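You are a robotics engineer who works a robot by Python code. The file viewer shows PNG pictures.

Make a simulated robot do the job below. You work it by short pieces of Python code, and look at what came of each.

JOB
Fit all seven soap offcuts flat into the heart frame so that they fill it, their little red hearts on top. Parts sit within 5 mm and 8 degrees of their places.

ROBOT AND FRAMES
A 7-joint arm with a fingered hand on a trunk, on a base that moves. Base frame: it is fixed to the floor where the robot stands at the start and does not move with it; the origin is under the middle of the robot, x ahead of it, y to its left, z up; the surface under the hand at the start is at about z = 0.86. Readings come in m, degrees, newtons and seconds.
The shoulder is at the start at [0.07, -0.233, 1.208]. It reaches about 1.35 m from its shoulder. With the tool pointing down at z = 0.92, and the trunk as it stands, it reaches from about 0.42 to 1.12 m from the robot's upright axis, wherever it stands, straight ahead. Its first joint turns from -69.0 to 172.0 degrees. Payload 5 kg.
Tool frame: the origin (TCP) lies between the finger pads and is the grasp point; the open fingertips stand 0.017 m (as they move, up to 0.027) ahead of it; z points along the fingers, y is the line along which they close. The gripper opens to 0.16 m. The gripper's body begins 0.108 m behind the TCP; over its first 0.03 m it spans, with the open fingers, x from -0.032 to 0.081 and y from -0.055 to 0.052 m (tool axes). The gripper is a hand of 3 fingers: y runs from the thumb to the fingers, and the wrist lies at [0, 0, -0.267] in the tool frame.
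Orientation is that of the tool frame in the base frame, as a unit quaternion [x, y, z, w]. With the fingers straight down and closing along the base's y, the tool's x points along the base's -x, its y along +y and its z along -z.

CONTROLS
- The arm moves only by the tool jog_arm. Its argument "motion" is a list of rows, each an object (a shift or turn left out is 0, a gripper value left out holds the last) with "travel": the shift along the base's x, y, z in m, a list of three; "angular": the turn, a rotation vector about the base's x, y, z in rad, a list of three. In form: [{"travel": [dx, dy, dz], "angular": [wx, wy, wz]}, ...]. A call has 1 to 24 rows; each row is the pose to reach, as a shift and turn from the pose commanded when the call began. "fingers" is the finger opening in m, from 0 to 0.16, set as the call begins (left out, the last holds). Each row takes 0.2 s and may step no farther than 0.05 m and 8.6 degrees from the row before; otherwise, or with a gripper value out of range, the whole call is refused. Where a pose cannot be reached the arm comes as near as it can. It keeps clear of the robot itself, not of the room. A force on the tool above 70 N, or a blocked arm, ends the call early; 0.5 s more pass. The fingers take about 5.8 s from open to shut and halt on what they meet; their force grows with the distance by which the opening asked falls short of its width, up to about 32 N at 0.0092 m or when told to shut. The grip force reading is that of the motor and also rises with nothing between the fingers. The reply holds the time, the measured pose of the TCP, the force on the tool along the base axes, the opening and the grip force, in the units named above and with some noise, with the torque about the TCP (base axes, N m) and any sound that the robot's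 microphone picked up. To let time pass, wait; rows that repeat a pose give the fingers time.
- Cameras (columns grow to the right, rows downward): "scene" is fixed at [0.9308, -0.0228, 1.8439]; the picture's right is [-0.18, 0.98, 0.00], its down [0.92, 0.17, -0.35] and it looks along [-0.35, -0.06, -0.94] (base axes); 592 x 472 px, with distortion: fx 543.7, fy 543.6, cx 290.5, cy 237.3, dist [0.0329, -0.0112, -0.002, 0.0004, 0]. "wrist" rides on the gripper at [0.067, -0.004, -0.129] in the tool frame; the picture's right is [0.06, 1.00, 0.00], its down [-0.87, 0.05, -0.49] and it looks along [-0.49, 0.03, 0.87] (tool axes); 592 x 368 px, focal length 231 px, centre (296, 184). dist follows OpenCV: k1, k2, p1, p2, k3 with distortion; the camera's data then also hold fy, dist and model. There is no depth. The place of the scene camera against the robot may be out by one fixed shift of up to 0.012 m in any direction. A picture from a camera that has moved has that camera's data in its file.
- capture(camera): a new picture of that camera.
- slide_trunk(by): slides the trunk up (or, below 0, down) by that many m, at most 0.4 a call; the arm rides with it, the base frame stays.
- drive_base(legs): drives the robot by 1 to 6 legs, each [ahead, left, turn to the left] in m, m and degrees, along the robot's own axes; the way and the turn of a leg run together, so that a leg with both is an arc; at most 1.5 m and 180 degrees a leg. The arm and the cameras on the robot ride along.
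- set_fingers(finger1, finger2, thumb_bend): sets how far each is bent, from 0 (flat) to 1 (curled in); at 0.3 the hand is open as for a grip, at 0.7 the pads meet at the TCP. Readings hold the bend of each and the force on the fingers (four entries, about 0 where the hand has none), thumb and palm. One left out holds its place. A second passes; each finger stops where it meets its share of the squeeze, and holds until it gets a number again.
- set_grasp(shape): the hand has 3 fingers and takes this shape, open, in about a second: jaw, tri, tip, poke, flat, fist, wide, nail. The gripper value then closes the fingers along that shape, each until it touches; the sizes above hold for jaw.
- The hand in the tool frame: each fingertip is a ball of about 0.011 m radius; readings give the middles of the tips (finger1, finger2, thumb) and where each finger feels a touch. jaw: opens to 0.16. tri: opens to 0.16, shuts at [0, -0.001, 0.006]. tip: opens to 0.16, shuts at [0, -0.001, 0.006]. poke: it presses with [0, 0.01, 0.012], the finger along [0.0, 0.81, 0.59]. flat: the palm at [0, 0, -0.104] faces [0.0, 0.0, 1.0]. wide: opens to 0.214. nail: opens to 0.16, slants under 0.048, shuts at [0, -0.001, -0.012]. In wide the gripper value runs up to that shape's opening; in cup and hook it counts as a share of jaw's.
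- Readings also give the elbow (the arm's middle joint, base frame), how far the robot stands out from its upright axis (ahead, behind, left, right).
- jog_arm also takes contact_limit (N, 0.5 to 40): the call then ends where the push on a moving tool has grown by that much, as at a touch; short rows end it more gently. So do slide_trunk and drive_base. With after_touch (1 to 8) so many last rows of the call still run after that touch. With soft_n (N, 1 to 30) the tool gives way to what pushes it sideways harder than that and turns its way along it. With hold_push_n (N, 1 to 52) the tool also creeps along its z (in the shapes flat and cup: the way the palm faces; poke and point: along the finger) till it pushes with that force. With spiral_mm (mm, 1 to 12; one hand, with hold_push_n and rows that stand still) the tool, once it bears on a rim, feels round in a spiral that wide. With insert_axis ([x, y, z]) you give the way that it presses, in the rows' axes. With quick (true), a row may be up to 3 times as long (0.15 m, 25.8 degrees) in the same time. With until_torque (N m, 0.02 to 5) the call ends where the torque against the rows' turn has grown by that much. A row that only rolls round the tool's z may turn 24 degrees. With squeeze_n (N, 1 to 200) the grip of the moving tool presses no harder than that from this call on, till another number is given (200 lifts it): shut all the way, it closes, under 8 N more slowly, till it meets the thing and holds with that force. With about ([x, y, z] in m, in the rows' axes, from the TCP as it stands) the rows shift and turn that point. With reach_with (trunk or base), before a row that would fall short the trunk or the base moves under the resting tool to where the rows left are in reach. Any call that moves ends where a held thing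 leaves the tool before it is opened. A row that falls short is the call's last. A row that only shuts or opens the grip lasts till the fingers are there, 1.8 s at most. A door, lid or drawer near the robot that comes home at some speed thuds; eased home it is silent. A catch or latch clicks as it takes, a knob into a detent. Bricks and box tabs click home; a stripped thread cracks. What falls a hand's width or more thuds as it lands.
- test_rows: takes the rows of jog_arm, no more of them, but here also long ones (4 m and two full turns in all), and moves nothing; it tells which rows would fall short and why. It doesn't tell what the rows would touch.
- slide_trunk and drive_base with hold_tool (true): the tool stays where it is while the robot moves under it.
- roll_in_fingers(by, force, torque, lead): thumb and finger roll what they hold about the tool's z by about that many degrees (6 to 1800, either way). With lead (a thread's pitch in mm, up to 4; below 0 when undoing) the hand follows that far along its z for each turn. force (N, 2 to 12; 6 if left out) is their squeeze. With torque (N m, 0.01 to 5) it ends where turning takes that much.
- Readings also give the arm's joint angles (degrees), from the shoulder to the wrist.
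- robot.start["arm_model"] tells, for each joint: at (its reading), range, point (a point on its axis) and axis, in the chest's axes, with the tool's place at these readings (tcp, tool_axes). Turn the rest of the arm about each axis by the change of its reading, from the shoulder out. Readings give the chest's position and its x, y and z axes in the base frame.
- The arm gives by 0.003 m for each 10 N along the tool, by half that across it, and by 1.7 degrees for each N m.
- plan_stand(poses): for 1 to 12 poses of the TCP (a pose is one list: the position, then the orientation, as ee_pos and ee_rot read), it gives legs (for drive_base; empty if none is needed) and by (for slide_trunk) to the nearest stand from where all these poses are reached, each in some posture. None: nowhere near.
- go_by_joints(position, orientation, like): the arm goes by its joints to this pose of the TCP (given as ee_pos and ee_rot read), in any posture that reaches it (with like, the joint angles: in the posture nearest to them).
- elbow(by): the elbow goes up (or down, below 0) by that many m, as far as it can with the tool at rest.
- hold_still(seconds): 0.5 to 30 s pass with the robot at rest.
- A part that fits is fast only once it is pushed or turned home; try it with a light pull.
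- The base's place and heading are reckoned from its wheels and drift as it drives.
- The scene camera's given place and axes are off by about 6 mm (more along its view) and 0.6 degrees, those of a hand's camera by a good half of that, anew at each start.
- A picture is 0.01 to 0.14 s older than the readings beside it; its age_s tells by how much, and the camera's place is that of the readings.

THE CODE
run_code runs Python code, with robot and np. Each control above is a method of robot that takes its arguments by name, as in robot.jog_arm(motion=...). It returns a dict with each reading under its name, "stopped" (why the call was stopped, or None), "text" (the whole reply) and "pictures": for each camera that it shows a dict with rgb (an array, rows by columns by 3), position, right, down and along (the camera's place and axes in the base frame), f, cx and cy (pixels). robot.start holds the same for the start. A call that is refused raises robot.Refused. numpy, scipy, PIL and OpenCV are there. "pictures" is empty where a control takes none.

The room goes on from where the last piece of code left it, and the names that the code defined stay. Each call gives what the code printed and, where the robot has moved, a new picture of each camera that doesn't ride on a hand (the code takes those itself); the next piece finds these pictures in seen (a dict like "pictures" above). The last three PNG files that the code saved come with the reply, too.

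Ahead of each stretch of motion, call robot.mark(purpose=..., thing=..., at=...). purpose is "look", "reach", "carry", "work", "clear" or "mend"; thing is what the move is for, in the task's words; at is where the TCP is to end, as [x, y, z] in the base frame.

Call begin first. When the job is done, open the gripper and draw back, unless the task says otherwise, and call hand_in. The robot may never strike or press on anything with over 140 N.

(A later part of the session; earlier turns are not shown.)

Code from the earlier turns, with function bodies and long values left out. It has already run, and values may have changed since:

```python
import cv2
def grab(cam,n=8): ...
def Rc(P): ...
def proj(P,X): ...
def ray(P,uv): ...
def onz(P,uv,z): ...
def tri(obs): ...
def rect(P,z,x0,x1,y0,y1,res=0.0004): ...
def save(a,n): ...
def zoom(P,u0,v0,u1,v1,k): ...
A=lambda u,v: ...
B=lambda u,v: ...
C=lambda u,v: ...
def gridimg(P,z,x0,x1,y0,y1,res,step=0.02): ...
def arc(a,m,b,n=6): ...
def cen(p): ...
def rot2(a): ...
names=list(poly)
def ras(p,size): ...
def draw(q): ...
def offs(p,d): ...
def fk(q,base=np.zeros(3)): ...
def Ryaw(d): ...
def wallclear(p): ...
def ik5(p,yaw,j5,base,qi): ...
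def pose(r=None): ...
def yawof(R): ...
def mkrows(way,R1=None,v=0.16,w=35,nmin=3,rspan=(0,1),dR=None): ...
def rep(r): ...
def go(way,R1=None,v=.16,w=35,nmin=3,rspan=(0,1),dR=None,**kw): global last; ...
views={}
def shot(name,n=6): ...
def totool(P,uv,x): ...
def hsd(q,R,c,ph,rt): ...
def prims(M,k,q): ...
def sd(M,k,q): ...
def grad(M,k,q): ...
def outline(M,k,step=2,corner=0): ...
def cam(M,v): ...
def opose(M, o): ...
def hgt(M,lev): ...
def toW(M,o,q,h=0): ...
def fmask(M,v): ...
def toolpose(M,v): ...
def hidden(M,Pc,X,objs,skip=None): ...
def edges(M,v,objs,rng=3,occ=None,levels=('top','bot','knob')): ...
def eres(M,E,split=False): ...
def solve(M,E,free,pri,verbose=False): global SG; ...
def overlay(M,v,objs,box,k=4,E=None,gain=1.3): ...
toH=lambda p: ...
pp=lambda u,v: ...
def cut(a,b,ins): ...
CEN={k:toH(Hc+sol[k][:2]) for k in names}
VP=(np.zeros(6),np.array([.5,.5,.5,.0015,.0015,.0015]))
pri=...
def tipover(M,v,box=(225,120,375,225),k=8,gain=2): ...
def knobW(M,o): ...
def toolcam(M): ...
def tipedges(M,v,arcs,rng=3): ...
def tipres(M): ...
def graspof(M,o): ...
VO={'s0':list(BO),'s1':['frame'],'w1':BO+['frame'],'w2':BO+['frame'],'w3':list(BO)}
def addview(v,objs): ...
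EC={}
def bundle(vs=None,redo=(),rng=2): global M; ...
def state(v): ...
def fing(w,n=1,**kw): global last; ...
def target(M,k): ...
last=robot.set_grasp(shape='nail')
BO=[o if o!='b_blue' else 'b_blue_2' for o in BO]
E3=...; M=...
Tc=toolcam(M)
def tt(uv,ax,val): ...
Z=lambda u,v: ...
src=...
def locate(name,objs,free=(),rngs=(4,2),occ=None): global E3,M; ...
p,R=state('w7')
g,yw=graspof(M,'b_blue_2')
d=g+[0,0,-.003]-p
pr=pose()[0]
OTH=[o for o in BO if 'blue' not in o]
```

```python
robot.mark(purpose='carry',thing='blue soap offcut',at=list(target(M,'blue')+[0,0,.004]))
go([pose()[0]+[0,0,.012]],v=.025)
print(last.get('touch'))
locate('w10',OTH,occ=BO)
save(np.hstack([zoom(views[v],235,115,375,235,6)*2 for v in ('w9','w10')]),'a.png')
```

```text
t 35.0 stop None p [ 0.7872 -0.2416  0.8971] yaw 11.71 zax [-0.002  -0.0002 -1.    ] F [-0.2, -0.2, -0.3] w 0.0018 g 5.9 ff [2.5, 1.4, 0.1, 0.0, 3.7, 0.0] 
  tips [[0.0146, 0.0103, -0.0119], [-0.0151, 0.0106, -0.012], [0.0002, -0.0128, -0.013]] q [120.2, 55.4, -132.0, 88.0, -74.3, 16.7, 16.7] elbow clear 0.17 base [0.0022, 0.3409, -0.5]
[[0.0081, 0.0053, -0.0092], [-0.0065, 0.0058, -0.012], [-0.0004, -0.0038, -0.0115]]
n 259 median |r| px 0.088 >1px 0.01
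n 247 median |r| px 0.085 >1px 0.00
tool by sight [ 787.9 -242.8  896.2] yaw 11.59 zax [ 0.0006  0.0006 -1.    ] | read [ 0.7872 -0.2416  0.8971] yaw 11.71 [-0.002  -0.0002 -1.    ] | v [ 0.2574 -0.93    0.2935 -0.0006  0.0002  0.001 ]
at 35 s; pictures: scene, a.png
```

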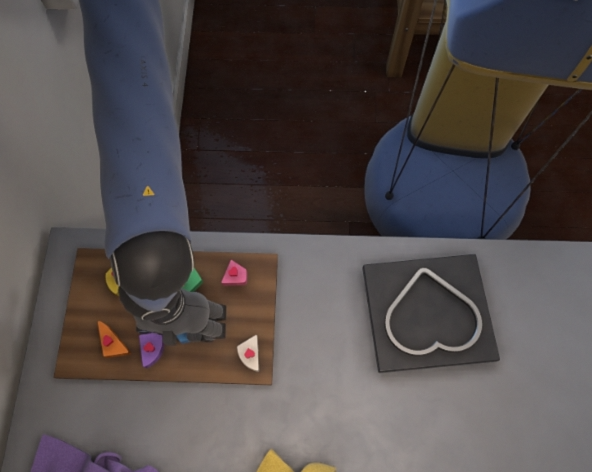

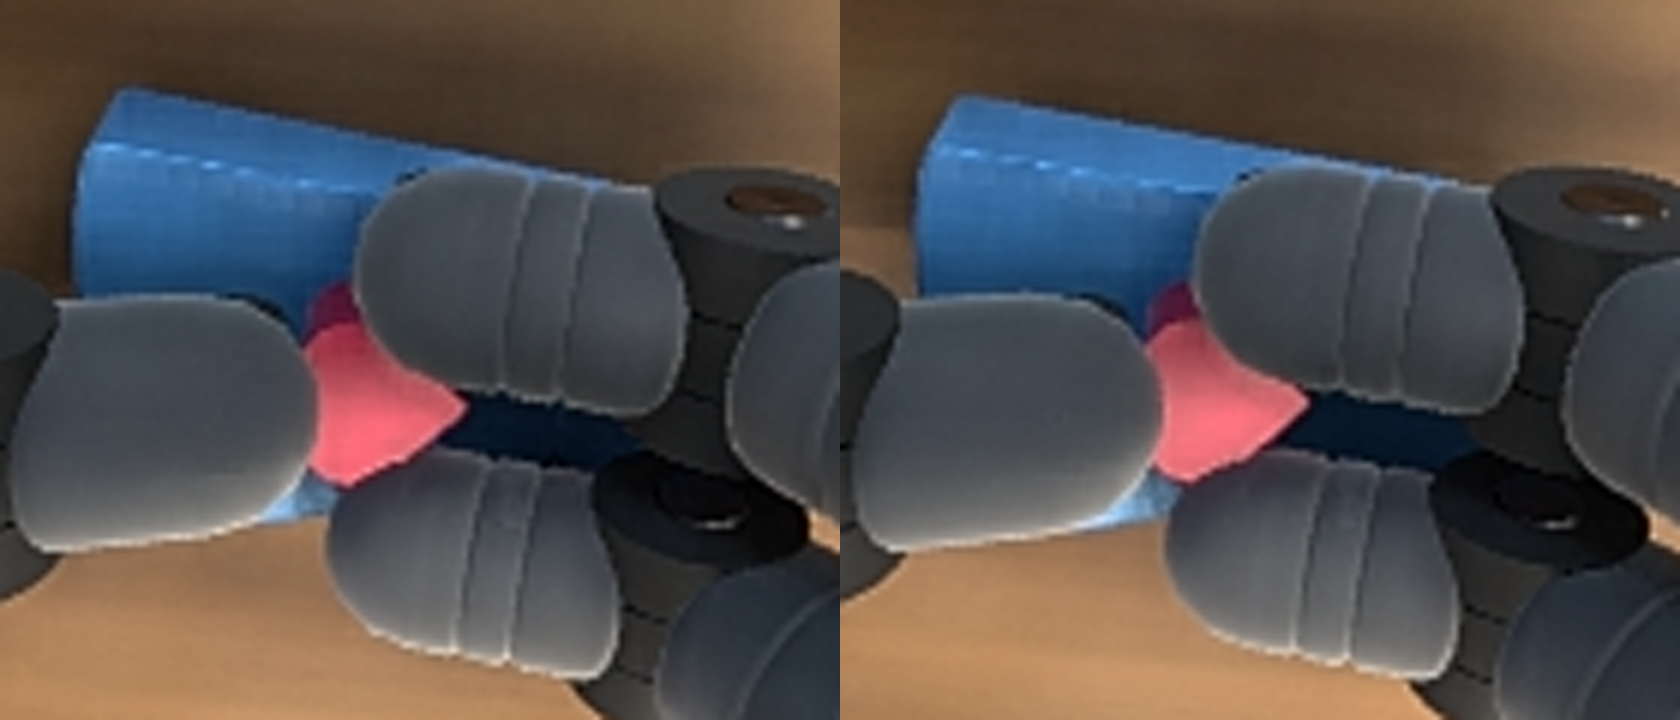

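```python
FY=np.degrees(M['frame'][2])-90
t=target(M,'blue');p=pose()[0]
go([[p[0],p[1],.925],[p[0]-.005,p[1]+.03,.945],[t[0]+.005,t[1]-.03,.945],[t[0],t[1],.935],[t[0],t[1],.919]],Ryaw(FY-2),v=.15,w=32)
print(last.get('touch'))
locate('w11',['frame'],rngs=(6,3,2))
save(np.hstack([zoom(views[v],235,115,375,235,6)*2 for v in ('w10','w11')]),'a.png')
save(overlay(M,'w11',['frame'],(150,60,450,280),5,E3,1.5),'b.png')
```

```text
t 37.7 stop stopped in row 12: the held thing left the tool; the commanded pose is now the measured one p [0.745  0.0195 0.9444] yaw 72.27 zax [ 0.004  -0.0021 -1.    ] F [0.3, 0.5, 0.8] w 0.0002 g 5.8 ff [0.0, 0.0, 0.1, 0.1, 0.0, 0.1] 
  tips [[0.0153, 0.0083, -0.0126], [-0.0152, 0.0077, -0.0126], [0.0003, -0.0101, -0.0148]] q [123.6, 43.6, -127.4, 107.9, -70.5, 18.1, -13.0] elbow clear 0.24 base [0.0022, 0.3409, -0.6]
None
n 169 median |r| px 0.202 >1px 0.13
n 171 median |r| px 0.181 >1px 0.11
n 171 median |r| px 0.191 >1px 0.11
tool by sight [745.2  18.4 945.3] yaw 72.13 zax [ 0.0014  0.0009 -1.    ] | read [0.745  0.0195 0.9444] yaw 72.27 [ 0.004  -0.0021 -1.    ] | v [ 0.3987  0.3277 -0.3522 -0.0009  0.0012 -0.0005]
at 38 s; pictures: scene, a.png, b.png
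```

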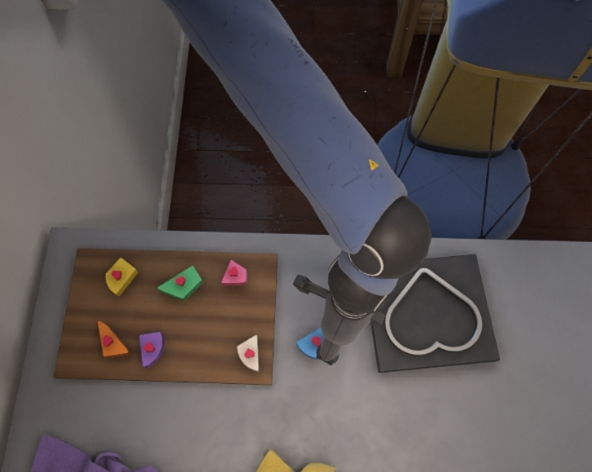

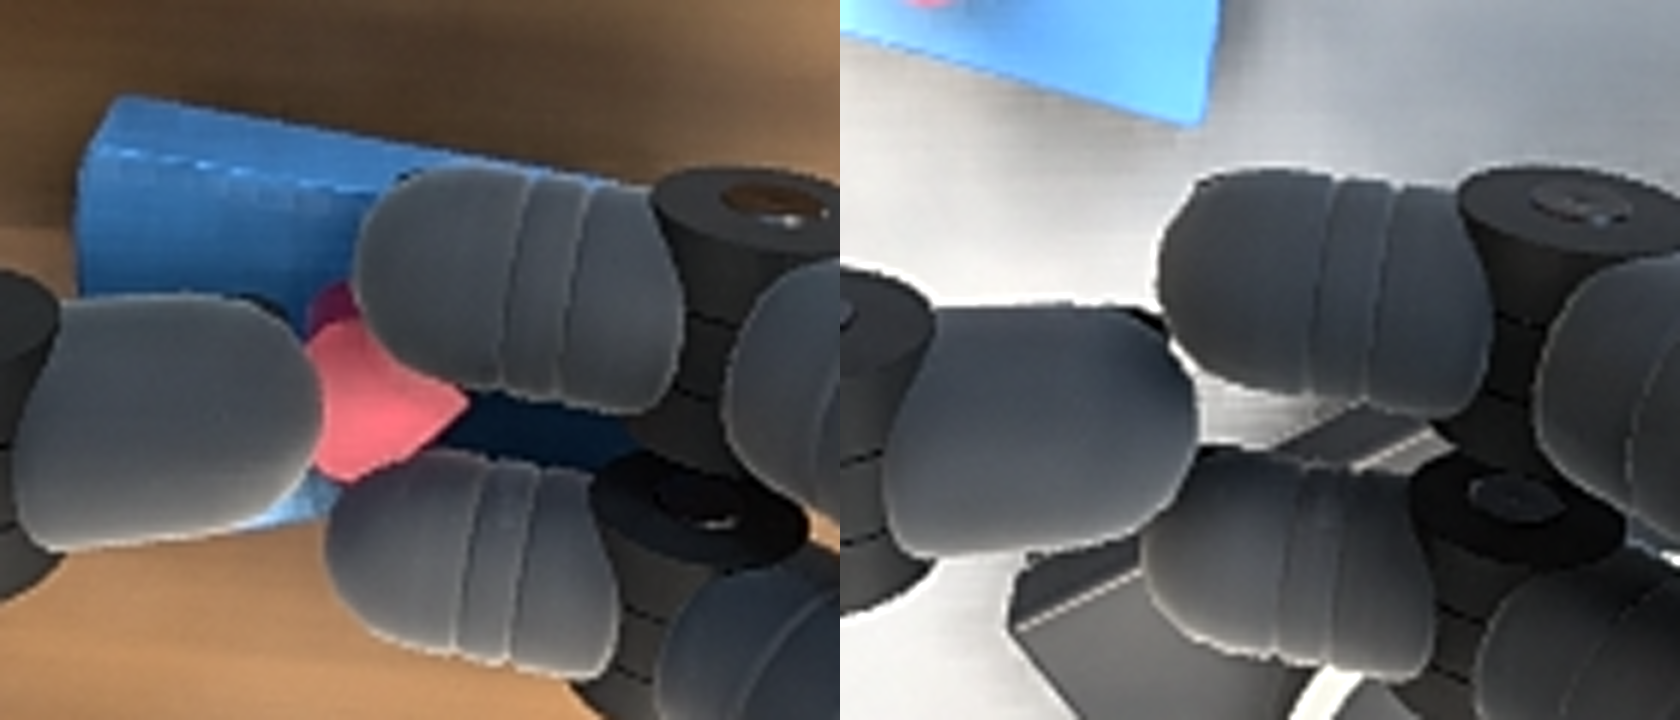

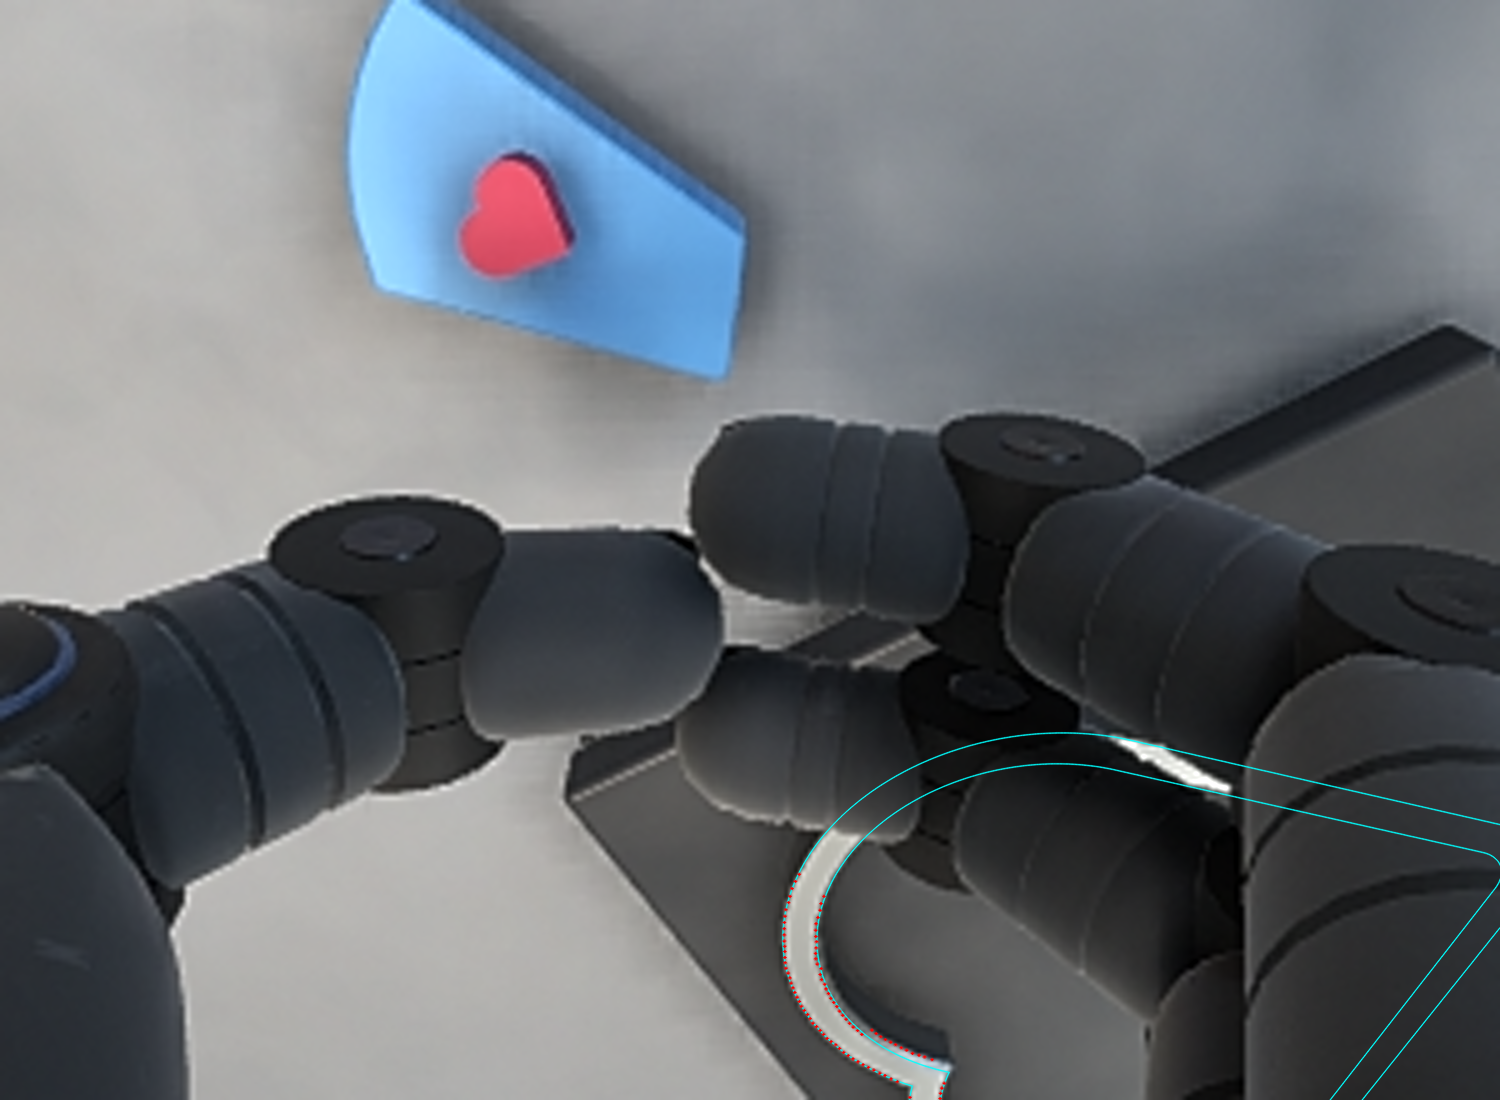

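```python
print(last['text'])
v='w11';Pc=cam(M,v);Zq=lambda u,vv:np.array([150+(u+.5)/5-.5,60+(vv+.5)/5-.5])
a=onz(Pc,Zq(398,-3),880);b=onz(Pc,Zq(745,237),880);c=onz(Pc,Zq(722,380),880);d_=onz(Pc,Zq(376,285),880)
q=outline(M,'blue',1)[0];cor=cv2.approxPolyDP(q.astype(np.float32),8,True)[:,0];print(cor,a,b,c,d_)
import itertools
def fit2(Aq,Bq):
    a=Aq-Aq.mean(0);b=Bq-Bq.mean(0);th=np.arctan2((a[:,0]*b[:,1]-a[:,1]*b[:,0]).sum(),(a*b).sum());t=Bq.mean(0)-rot2(th)@Aq.mean(0);return np.abs(Aq@rot2(th).T+t-Bq).max(),th,t
e,th,t=min([fit2(cor[list(pm)],np.array([a,b,c,d_])[:,:2]) for pm in itertools.permutations(range(len(cor)),4)],key=lambda x:x[0])
M['b_blue_3']=np.r_[rot2(th)@CEN['blue']+t,th,880,0,0];pri['b_blue_3']=(M['b_blue_3'].copy(),np.array([50,50,1,20,1e-4,1e-4]));print(e)
views['s2']=grab('scene',8)
VO['w11']=['frame','b_blue_3']
for rng in (4,2):
    E3=edges(M,v,['b_blue_3'],rng);M=solve(M,E3,['b_blue_3'],pri,True)
for vv in ('w5','w6','w9','w10'): VO.pop(vv,None)
VP[1][:]=[.7,.7,.7,.0015,.0015,.0015]
bundle(redo='all');print(M['b_blue_3'],SG['b_blue_3'])
save(overlay(M,'w11',VO['w11'],(0,0,592,368),2.5,EC['w11'],1.1),'a.png')
im9,im10=[zoom(views[x],235,115,375,235,8)*2 for x in ('w9','w10')]
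save(np.stack([im9.mean(2),im10.mean(2),im10.mean(2)],-1),'b.png')
```

```text
t: 37.7
ee_pos: [0.745, 0.0195, 0.9444]
ee_rot: [-0.59, 0.808, -0.002, 0.001]
wrist_force: [0.3, 0.5, 0.8]
wrist_torque: [-0.04, 0.0, 0.03]
width: 0.0002
gripper_force: 5.8
shape: nail
bend: [0.76, 0.76, 0.86]
finger forces: [0.0, 0.0, 0.1, 0.1, 0.0, 0.1]
fingertips: [[0.0153, 0.0083, -0.0126], [-0.0152, 0.0077, -0.0126], [0.0003, -0.0101, -0.0148]]
joint angles: [123.6, 43.6, -127.4, 107.9, -70.5, 18.1, -13.0]
elbow: [0.4379, -0.2616, 1.4284]
joints allow a turn about the tool's z of: [180.0, -160.0]
trunk travel left (down, up): [-0.6, 0.34]
robot x, y, heading: [0.0022, 0.3409, -0.6]
stands out: [0.823, 0.28, 0.28, 0.703]
chest position: [0.0103, 0.3349, 1.21]
chest axes: [[1.0, -0.0082, -0.0045], [0.0082, 1.0, 0.0037], [0.0044, -0.0037, 1.0]]
stopped in row 12: the held thing left the tool; the commanded pose is now the measured one
[[-41.578766   44.02448  ]
 [-31.236084    0.7707456]
 [ 28.634007   11.043482 ]
 [ 21.017658   34.10648  ]] [774.88335605 -53.55445503 880.        ] [733.02507616  -7.23943481 880.        ] [742.6965838   15.14543845 880.        ] [794.71114549 -14.86841177 880.        ]
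1.0004878142528923
n 132 median |r| px 0.105 >1px 0.00
n 131 median |r| px 0.104 >1px 0.00
n 4779 median |r| px 0.071 >1px 0.01
  z [887.649 893.304 886.5  ] [  0.674   0.747 100.   ]
  cw [ 3.269  1.677 -1.317 -0.002  0.002  0.001] [0.324 0.256 0.444 0.001 0.001 0.002]
  heart [45.368 31.036  0.785  7.693] [0.122 0.102 0.001 0.252]
  wall [7.26] [0.093]
  gap [1.872 0.784] [0.156 0.08 ]
  h [18.781 10.258 10.   ] [  0.086   0.208 100.   ]
  knob [5.185 3.587 0.753] [0.105 0.117 0.019]
  bias [0.048 0.102] [0.03  0.027]
  frame [700.192 175.045   3.42 ] [0.662 0.81  0.002]
[766.67275838 -19.71777443   2.44966912 877.35566965  -0.00000012   0.00000042] [0.48726598 0.61609226 0.00405131 0.89231211 0.0001     0.0001    ]
at 38 s; pictures: a.png, b.png
```

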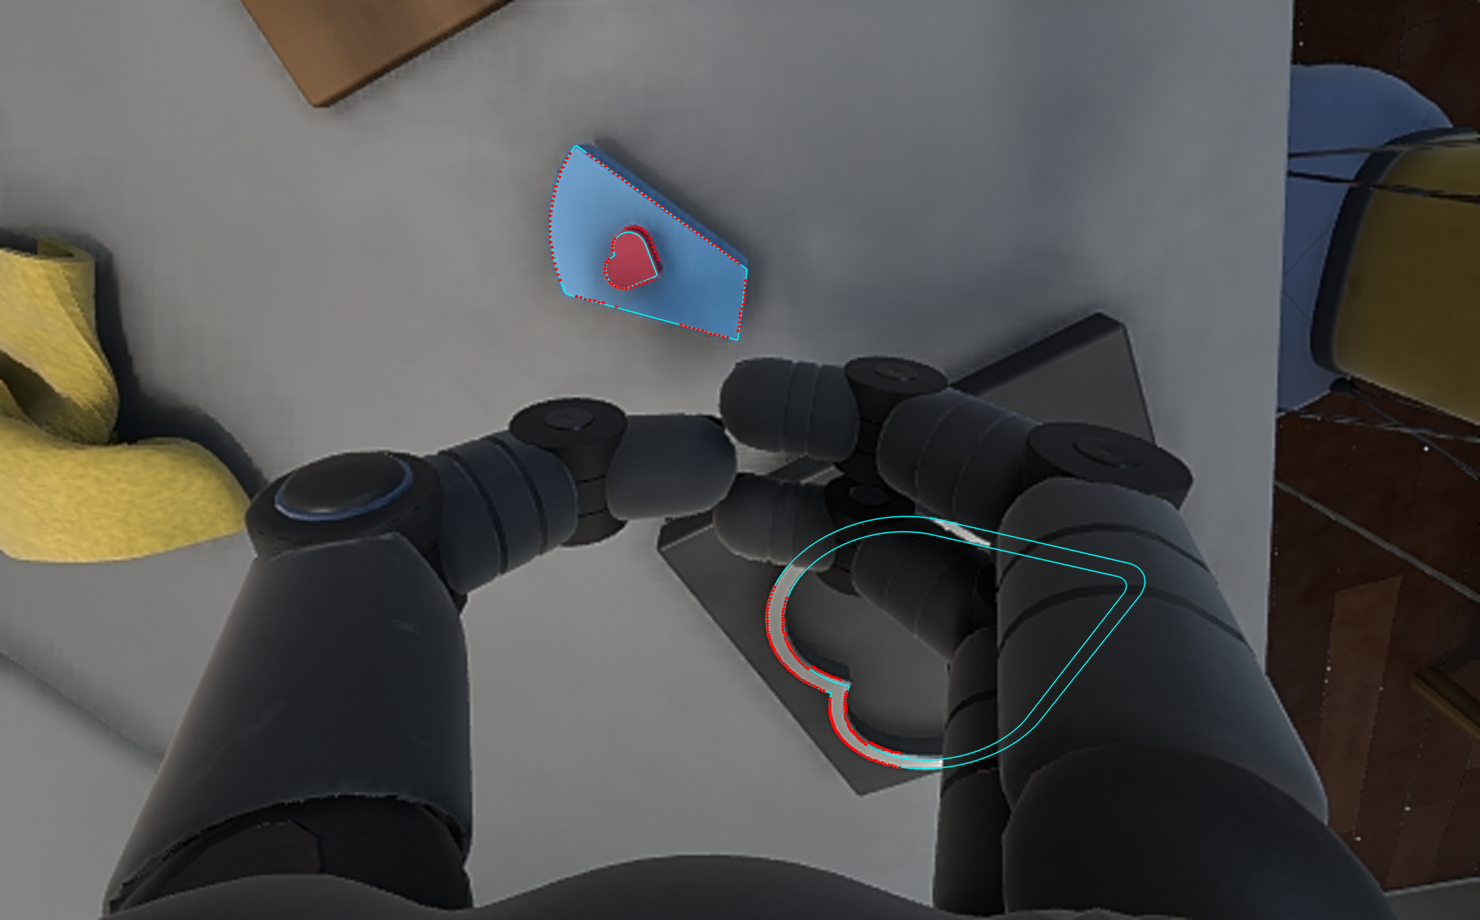

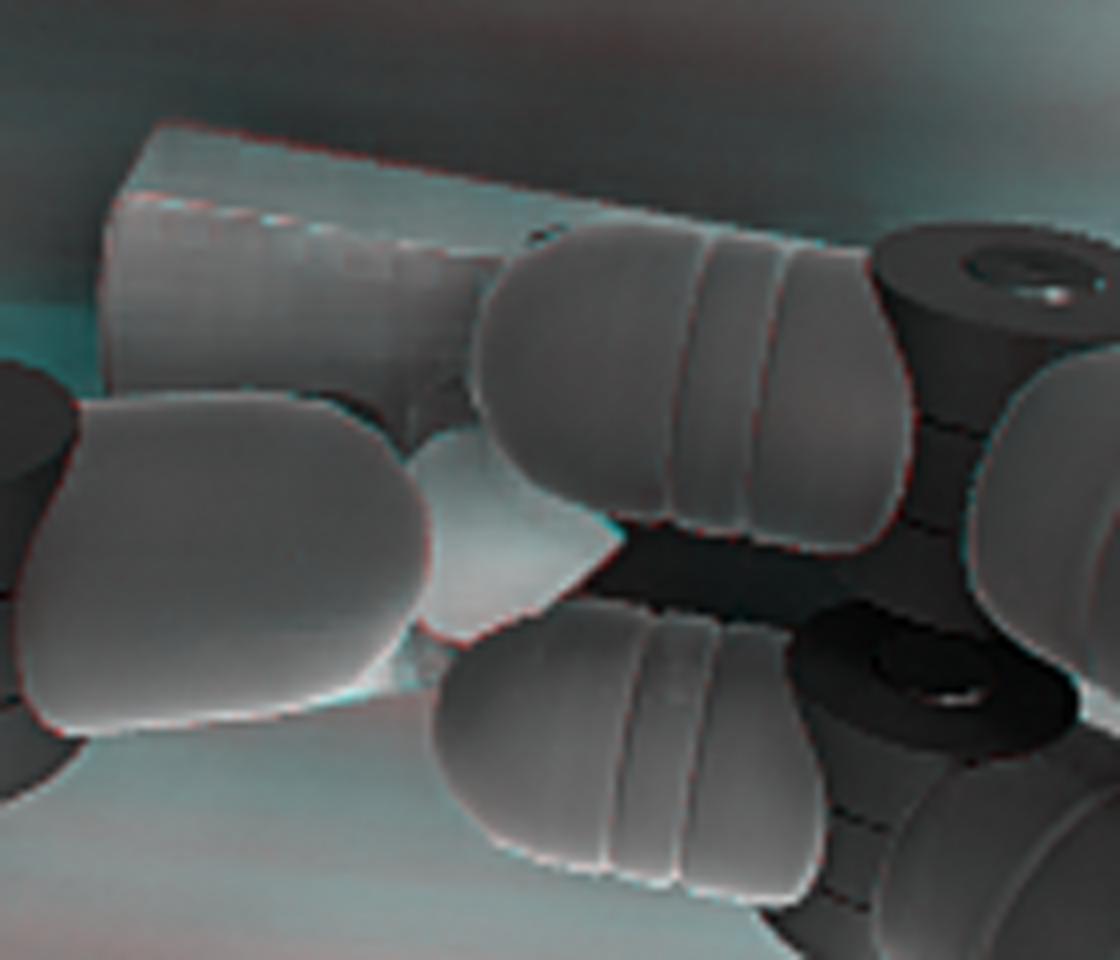

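```python
p,R=state('w11');g,yw=graspof(M,'b_blue_3');print(g,yw)
robot.mark(purpose='mend',thing='blue soap offcut',at=list(g+[0,0,-.002]))
off=pose()[0]-p
go([g+off+[0,0,.045],g+off+[0,0,.018]],dR=(Ryaw(yw)*R.inv()).as_rotvec(),v=.08,fingers=0.016)
p,R=locate('w12',['b_blue_3','frame'])
g,yw=graspof(M,'b_blue_3');d=g+[0,0,-.003]-p;pr=pose()[0];print(d)
go([pr+d*[1,1,.5],pr+d],dR=(Ryaw(yw)*R.inv()).as_rotvec()*[.5,.5,1],rspan=(0,.6),v=.025,contact_limit=2.5)
print(last.get('touch'))
locate('w13',['b_blue_3','frame'])
save(overlay(M,'w13',['b_blue_3'],(200,110,400,250),6,E3),'a.png')
```

```text
tool by sight [745.4  18.2 945.5] yaw 72.10 zax [ 0.0019  0.0005 -1.    ] | read [0.745  0.0195 0.9444] yaw 72.27 [ 0.004  -0.0021 -1.    ] | v [ 0.2303  0.2933 -0.5383 -0.0006  0.0004 -0.0003]
[ 0.77133484 -0.02219195  0.87735567] 50.35570202378173
t 40.1 stop None p [ 0.7714 -0.0226  0.8958] yaw 50.82 zax [ 0.0009 -0.0018 -1.    ] F [0.1, -0.9, 0.7] w 0.0151 g 0.0 ff [0.1, 0.0, 0.0, 0.1, 0.0, 0.0] 
  tips [[0.014, 0.0183, -0.0123], [-0.0152, 0.018, -0.0113], [0.0003, -0.0196, -0.0127]] q [118.8, 45.1, -128.0, 102.8, -69.5, 15.4, 2.6] elbow clear 0.22 base [0.0022, 0.3409, -0.5]
n 165 median |r| px 0.142 >1px 0.04
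n 161 median |r| px 0.165 >1px 0.01
tool by sight [771.6 -23.1 894.2] yaw 50.51 zax [-0.0021  0.0039 -1.    ] | read [ 0.7714 -0.0226  0.8958] yaw 50.82 [ 0.0009 -0.0018 -1.    ] | v [-1.3389 -0.4056 -0.0782 -0.0009  0.0002  0.0028]
[-0.00027431  0.00094074 -0.01984379]
t 41.9 stop stopped in row 5: the force on the tool changed by as much as was asked; the commanded pose now lies on the row's line, as far along as the tool got p [ 0.7705 -0.0222  0.8789] yaw 50.16 zax [-0.0008  0.0018 -1.    ] F [0.1, -0.1, -0.3] w 0.0155 g 0.1 ff [0.1, 0.0, 0.1, 0.1, 0.2, 0.0] 
  tips [[0.014, 0.0183, -0.0123], [-0.0152, 0.018, -0.0113], [0.0003, -0.0196, -0.0127]] q [117.3, 45.1, -127.9, 102.6, -68.8, 14.4, 3.1] elbow clear 0.22 base [0.0022, 0.3409, -0.5]
None
n 136 median |r| px 0.171 >1px 0.04
n 134 median |r| px 0.156 >1px 0.01
tool by sight [771.7 -22.8 878.6] yaw 49.99 zax [-0.0031  0.0031 -1.    ] | read [ 0.7705 -0.0222  0.8789] yaw 50.16 [-0.0008  0.0018 -1.    ] | v [-0.53   -0.7055 -0.0495  0.      0.0006  0.0036]
at 42 s; pictures: scene, a.png
```

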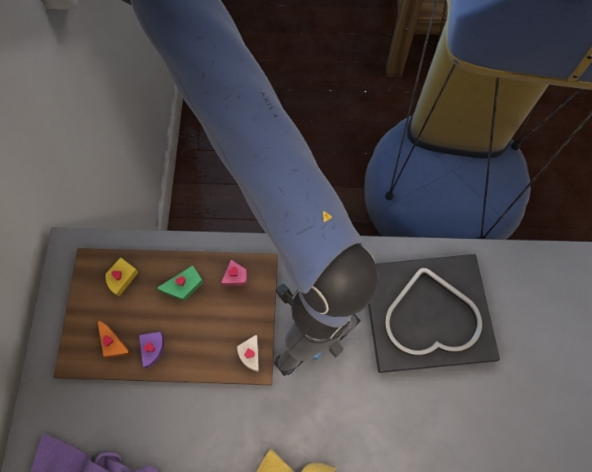

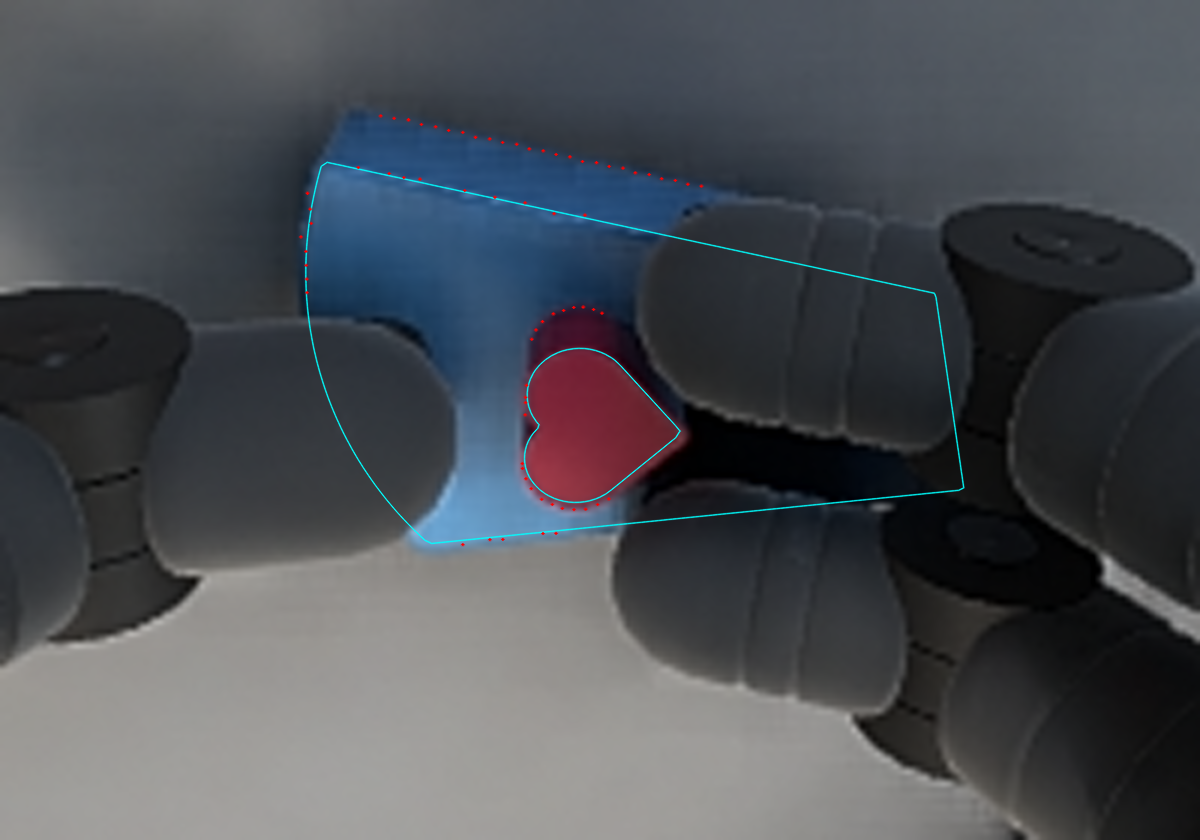

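```python
seq=[]
def rec():
    P=grab('wrist',6);seq.append((last['t'],P['rgb'],last['finger forces'],last.get('touch'),last['width']))
def hold(s):
    global last
    last=robot.hold_still(seconds=s);print(last['t'],last['stopped'],last['finger forces'],last['gripper_force'],last.get('touch'),last['width'],last.get('mean force'));rec()
def shift(a,b,box):
    f=lambda im:cv2.GaussianBlur((im[...,0]-im[...,2]*.5).astype(np.float32),(0,0),.8)
    u0,v0,u1,v1=box;Wm=np.array([[1,0,u0],[0,1,v0]],np.float32)
    try: _,Wm=cv2.findTransformECC(f(a)[v0:v1,u0:u1],f(b),Wm,cv2.MOTION_TRANSLATION,(3,100,1e-6),None,1)
    except cv2.error: return None
    return (Wm[:,2]-[u0,v0]).round(2)
fing(0.0,squeeze_n=3,hold_push_n=3);rec()
go([pose()[0]+[0,0,.006]],v=.025,nmin=2);print(last.get('touch'));rec()
hold(1);hold(1)
for s in seq: print(s[0],shift(seq[0][1],s[1],(303,180,316,190)))
save(np.vstack([np.hstack([zoom({'rgb':s[1]},235,115,375,215,5)*1.7 for s in seq[i:i+2]]) for i in (0,2)]),'a.png')
```

```text
t 43.1 stop None p [ 0.7705 -0.022   0.878 ] yaw 50.16 zax [-0.0008  0.0018 -1.    ] F [0.2, -0.2, 2.0] w 0.0033 g 2.8 ff [2.3, 1.3, 0.1, 0.0, 2.6, 0.0] 
  tips [[0.0151, 0.011, -0.0118], [-0.0154, 0.0106, -0.0127], [0.0001, -0.0142, -0.014]] q [117.3, 45.1, -127.9, 102.6, -68.8, 14.4, 3.1] elbow clear 0.22 base [0.0022, 0.3409, -0.6]
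  touch [[0.0104, 0.0064, -0.008], [-0.0109, 0.0077, -0.0075], [0.0001, -0.0061, -0.0098]]
t 43.9 stop None p [ 0.77   -0.0223  0.884 ] yaw 50.16 zax [-0.0008  0.0018 -1.    ] F [0.5, 0.2, -0.9] w 0.0029 g 2.7 ff [2.0, 0.8, 0.0, 0.1, 1.8, 0.0] 
  tips [[0.0151, 0.011, -0.0118], [-0.0145, 0.0121, -0.0115], [0.0005, -0.0129, -0.0131]] q [117.6, 45.2, -127.7, 102.8, -69.2, 14.6, 3.2] elbow clear 0.22 base [0.0022, 0.3409, -0.5]
[[0.008, 0.0047, -0.0087], [-0.0083, 0.0063, -0.011], [0.0002, -0.0033, -0.0107]]
44.9 None [1.3, 0.8, 0.0, 0.0, 1.6, 0.0] 3.2 [[0.0082, 0.0056, -0.0112], [-0.008, 0.0057, -0.0121], [0.0002, -0.0034, -0.0109]] 0.003 [0.35, 0.37, -0.43]
45.9 None [1.4, 1.0, 0.0, 0.0, 1.6, 0.0] 3.6 [[0.0086, 0.0058, -0.0114], [-0.0072, 0.0056, -0.0124], [-0.0005, -0.0037, -0.0103]] 0.003 [-0.02, 0.05, -0.2]
43.1 [0. 0.]
43.9 [ 0.28 -0.35]
44.9 [ 0.45 -0.49]
45.9 [ 0.39 -0.47]
at 46 s; pictures: scene, a.png
```

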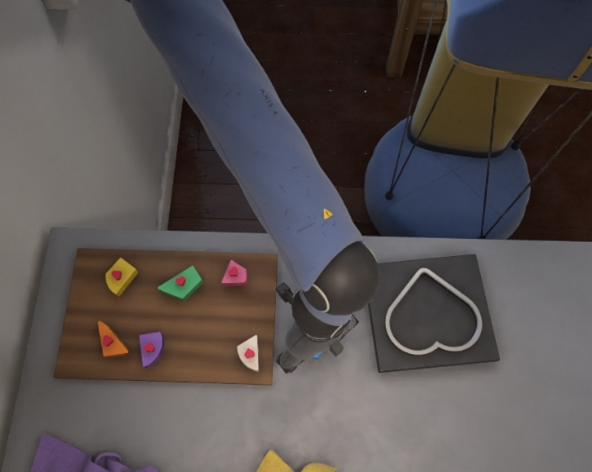

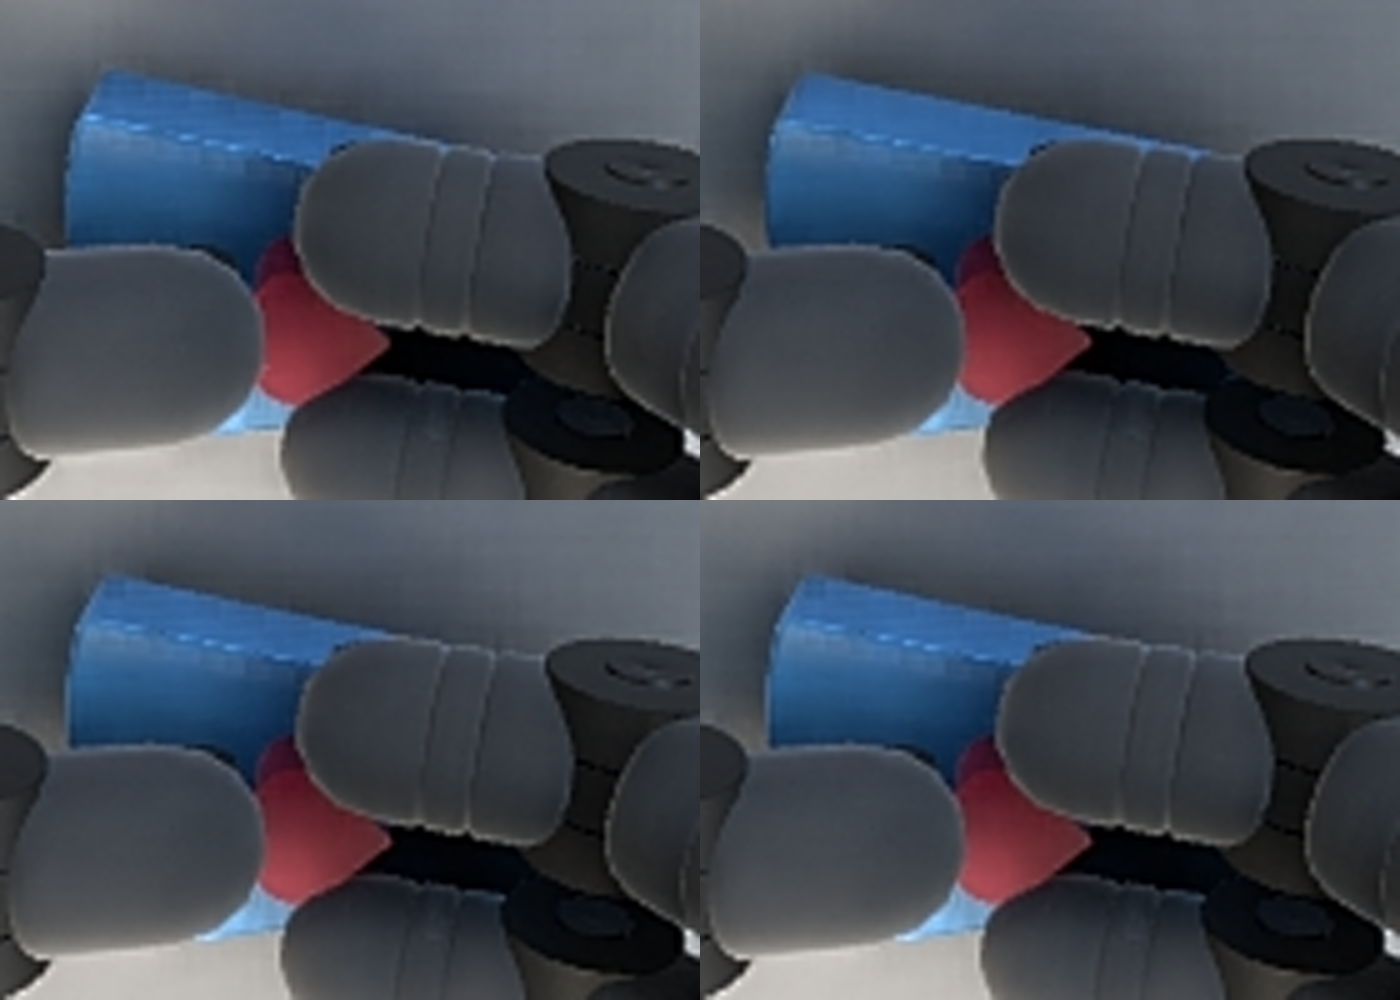

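```python
for i,nm in ((1,'a.png'),(2,'b.png')):
    a,b=[zoom({'rgb':seq[j][1]},240,120,370,210,10)*2 for j in (i,i+1)]
    save(128+3*(b-a),nm)
save(zoom({'rgb':seq[3][1]},240,120,370,210,10)*2,'c.png')
```

```text
at 46 s; pictures: a.png, b.png, c.png
```

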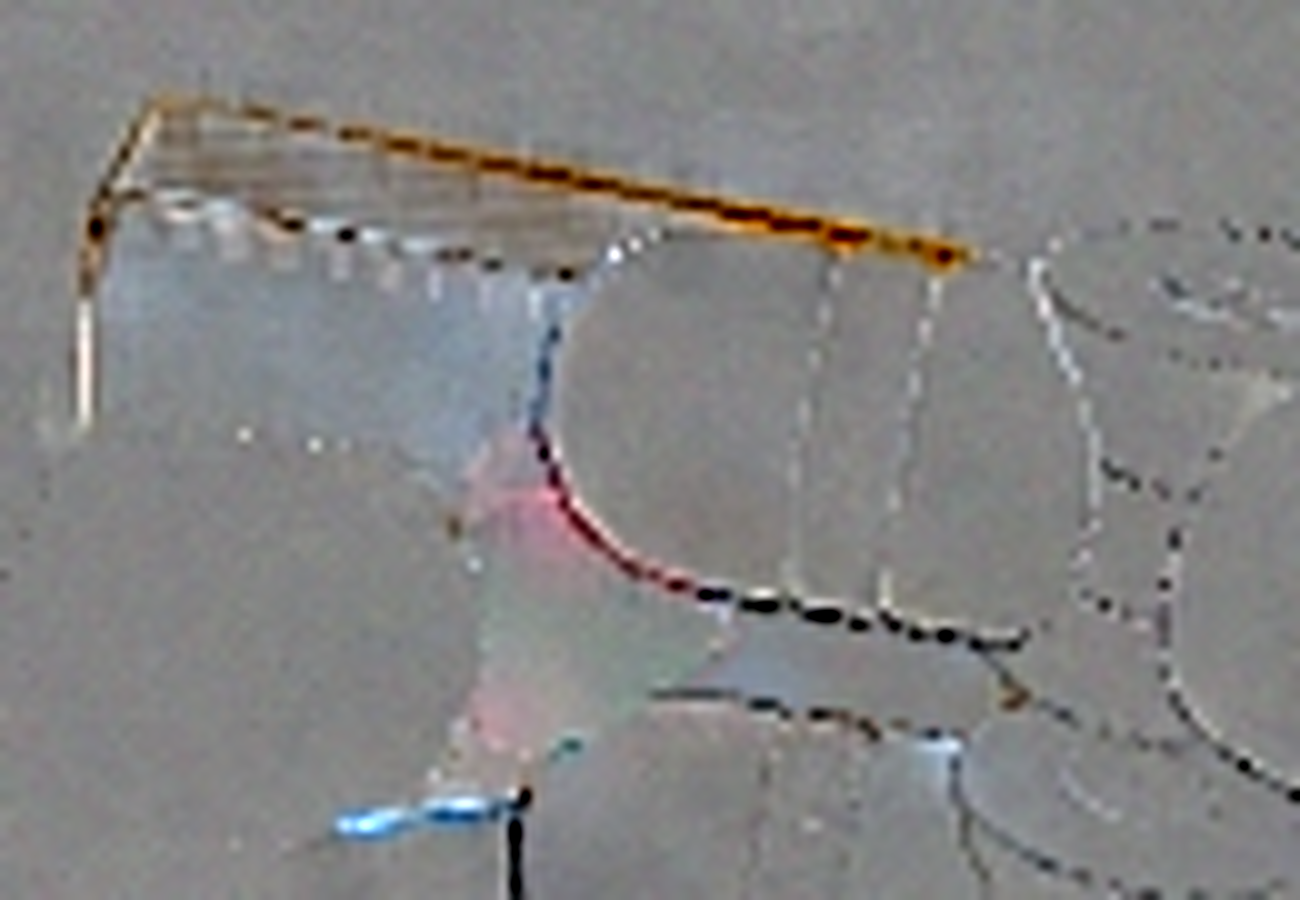

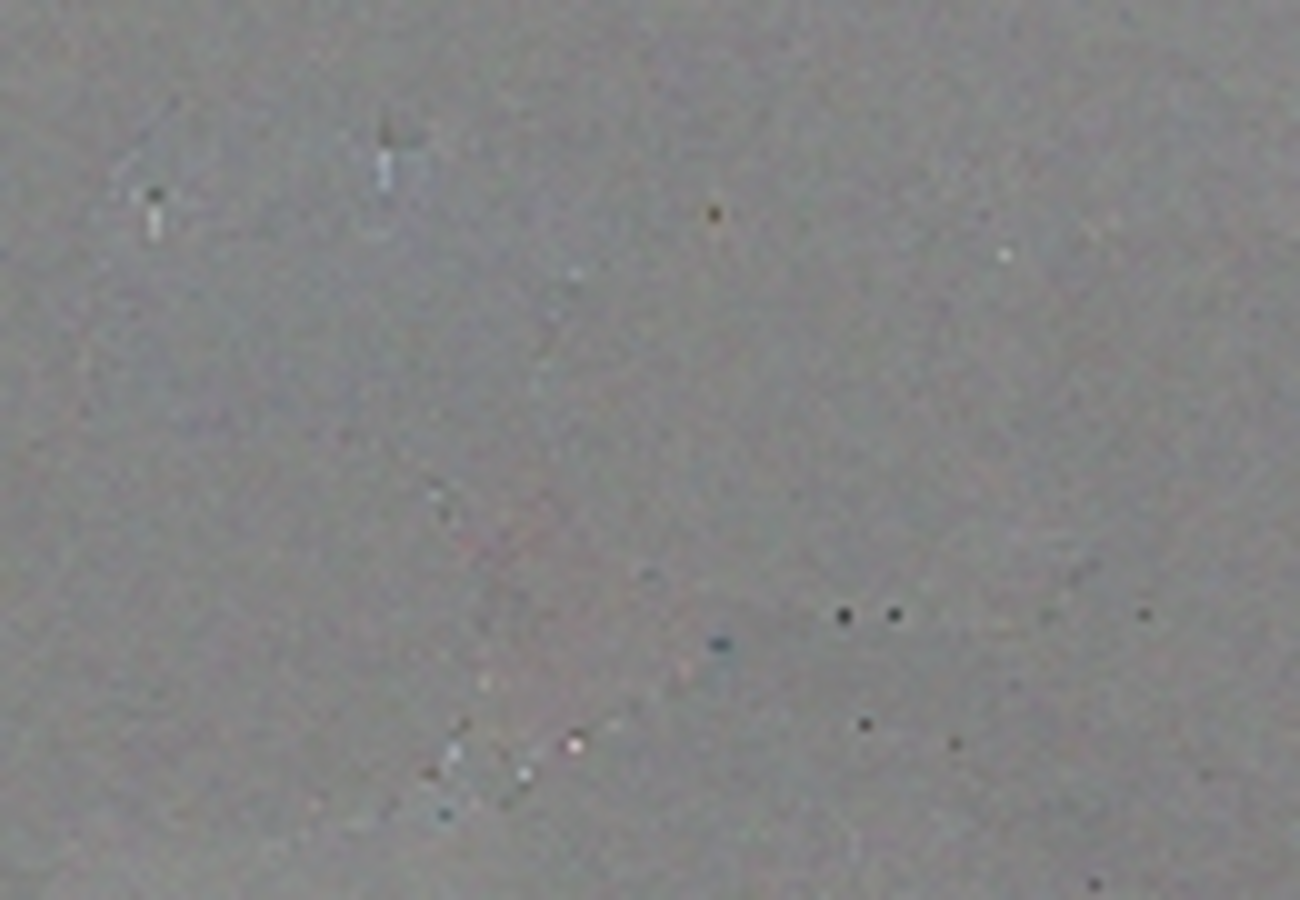

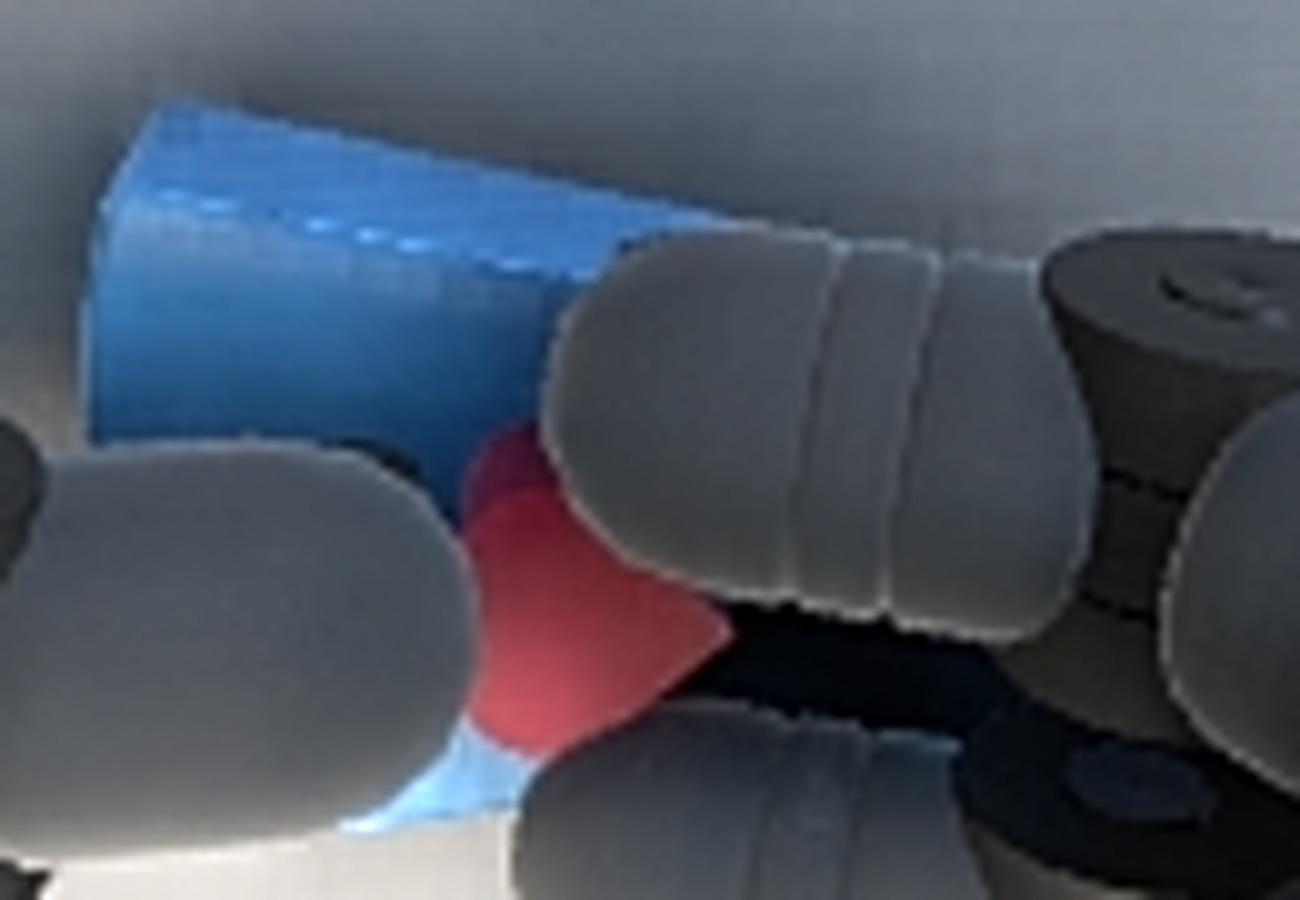

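```python
robot.mark(purpose='carry',thing='blue soap offcut',at=list(target(M,'blue')+[0,0,.004]))
FY=np.degrees(M['frame'][2])-90
go([[.757,.02,.892]],Ryaw(FY),v=.06,w=32);print(last.get('touch'));rec()
def cmp(i=-2,j=-1):
    print('knob tip shift',shift(seq[i][1],seq[j][1],(303,180,316,190)))
    a,b=[zoom({'rgb':seq[x][1]},235,115,375,225,5.5)*2 for x in (i,j)]
    save(np.hstack([a,b]),'a.png')
cmp()
```

```text
t 48.5 stop None p [0.756  0.0212 0.892 ] yaw 106.42 zax [ 0.0072 -0.0004 -1.    ] F [0.0, 0.8, 0.1] w 0.003 g 2.8 ff [1.3, 0.8, 0.0, 0.0, 1.6, 0.0] 
  tips [[0.0154, 0.0119, -0.0121], [-0.0152, 0.0108, -0.0122], [0.0005, -0.0129, -0.0131]] q [118.7, 43.0, -127.3, 106.2, -68.0, 14.5, -47.4] elbow clear 0.24 base [0.0022, 0.3409, -0.6]
[[0.0082, 0.0059, -0.0105], [-0.0081, 0.0056, -0.0116], [-0.0007, -0.0035, -0.0105]]
knob tip shift [-0.24 -0.13]
at 48 s; pictures: scene, a.png
```

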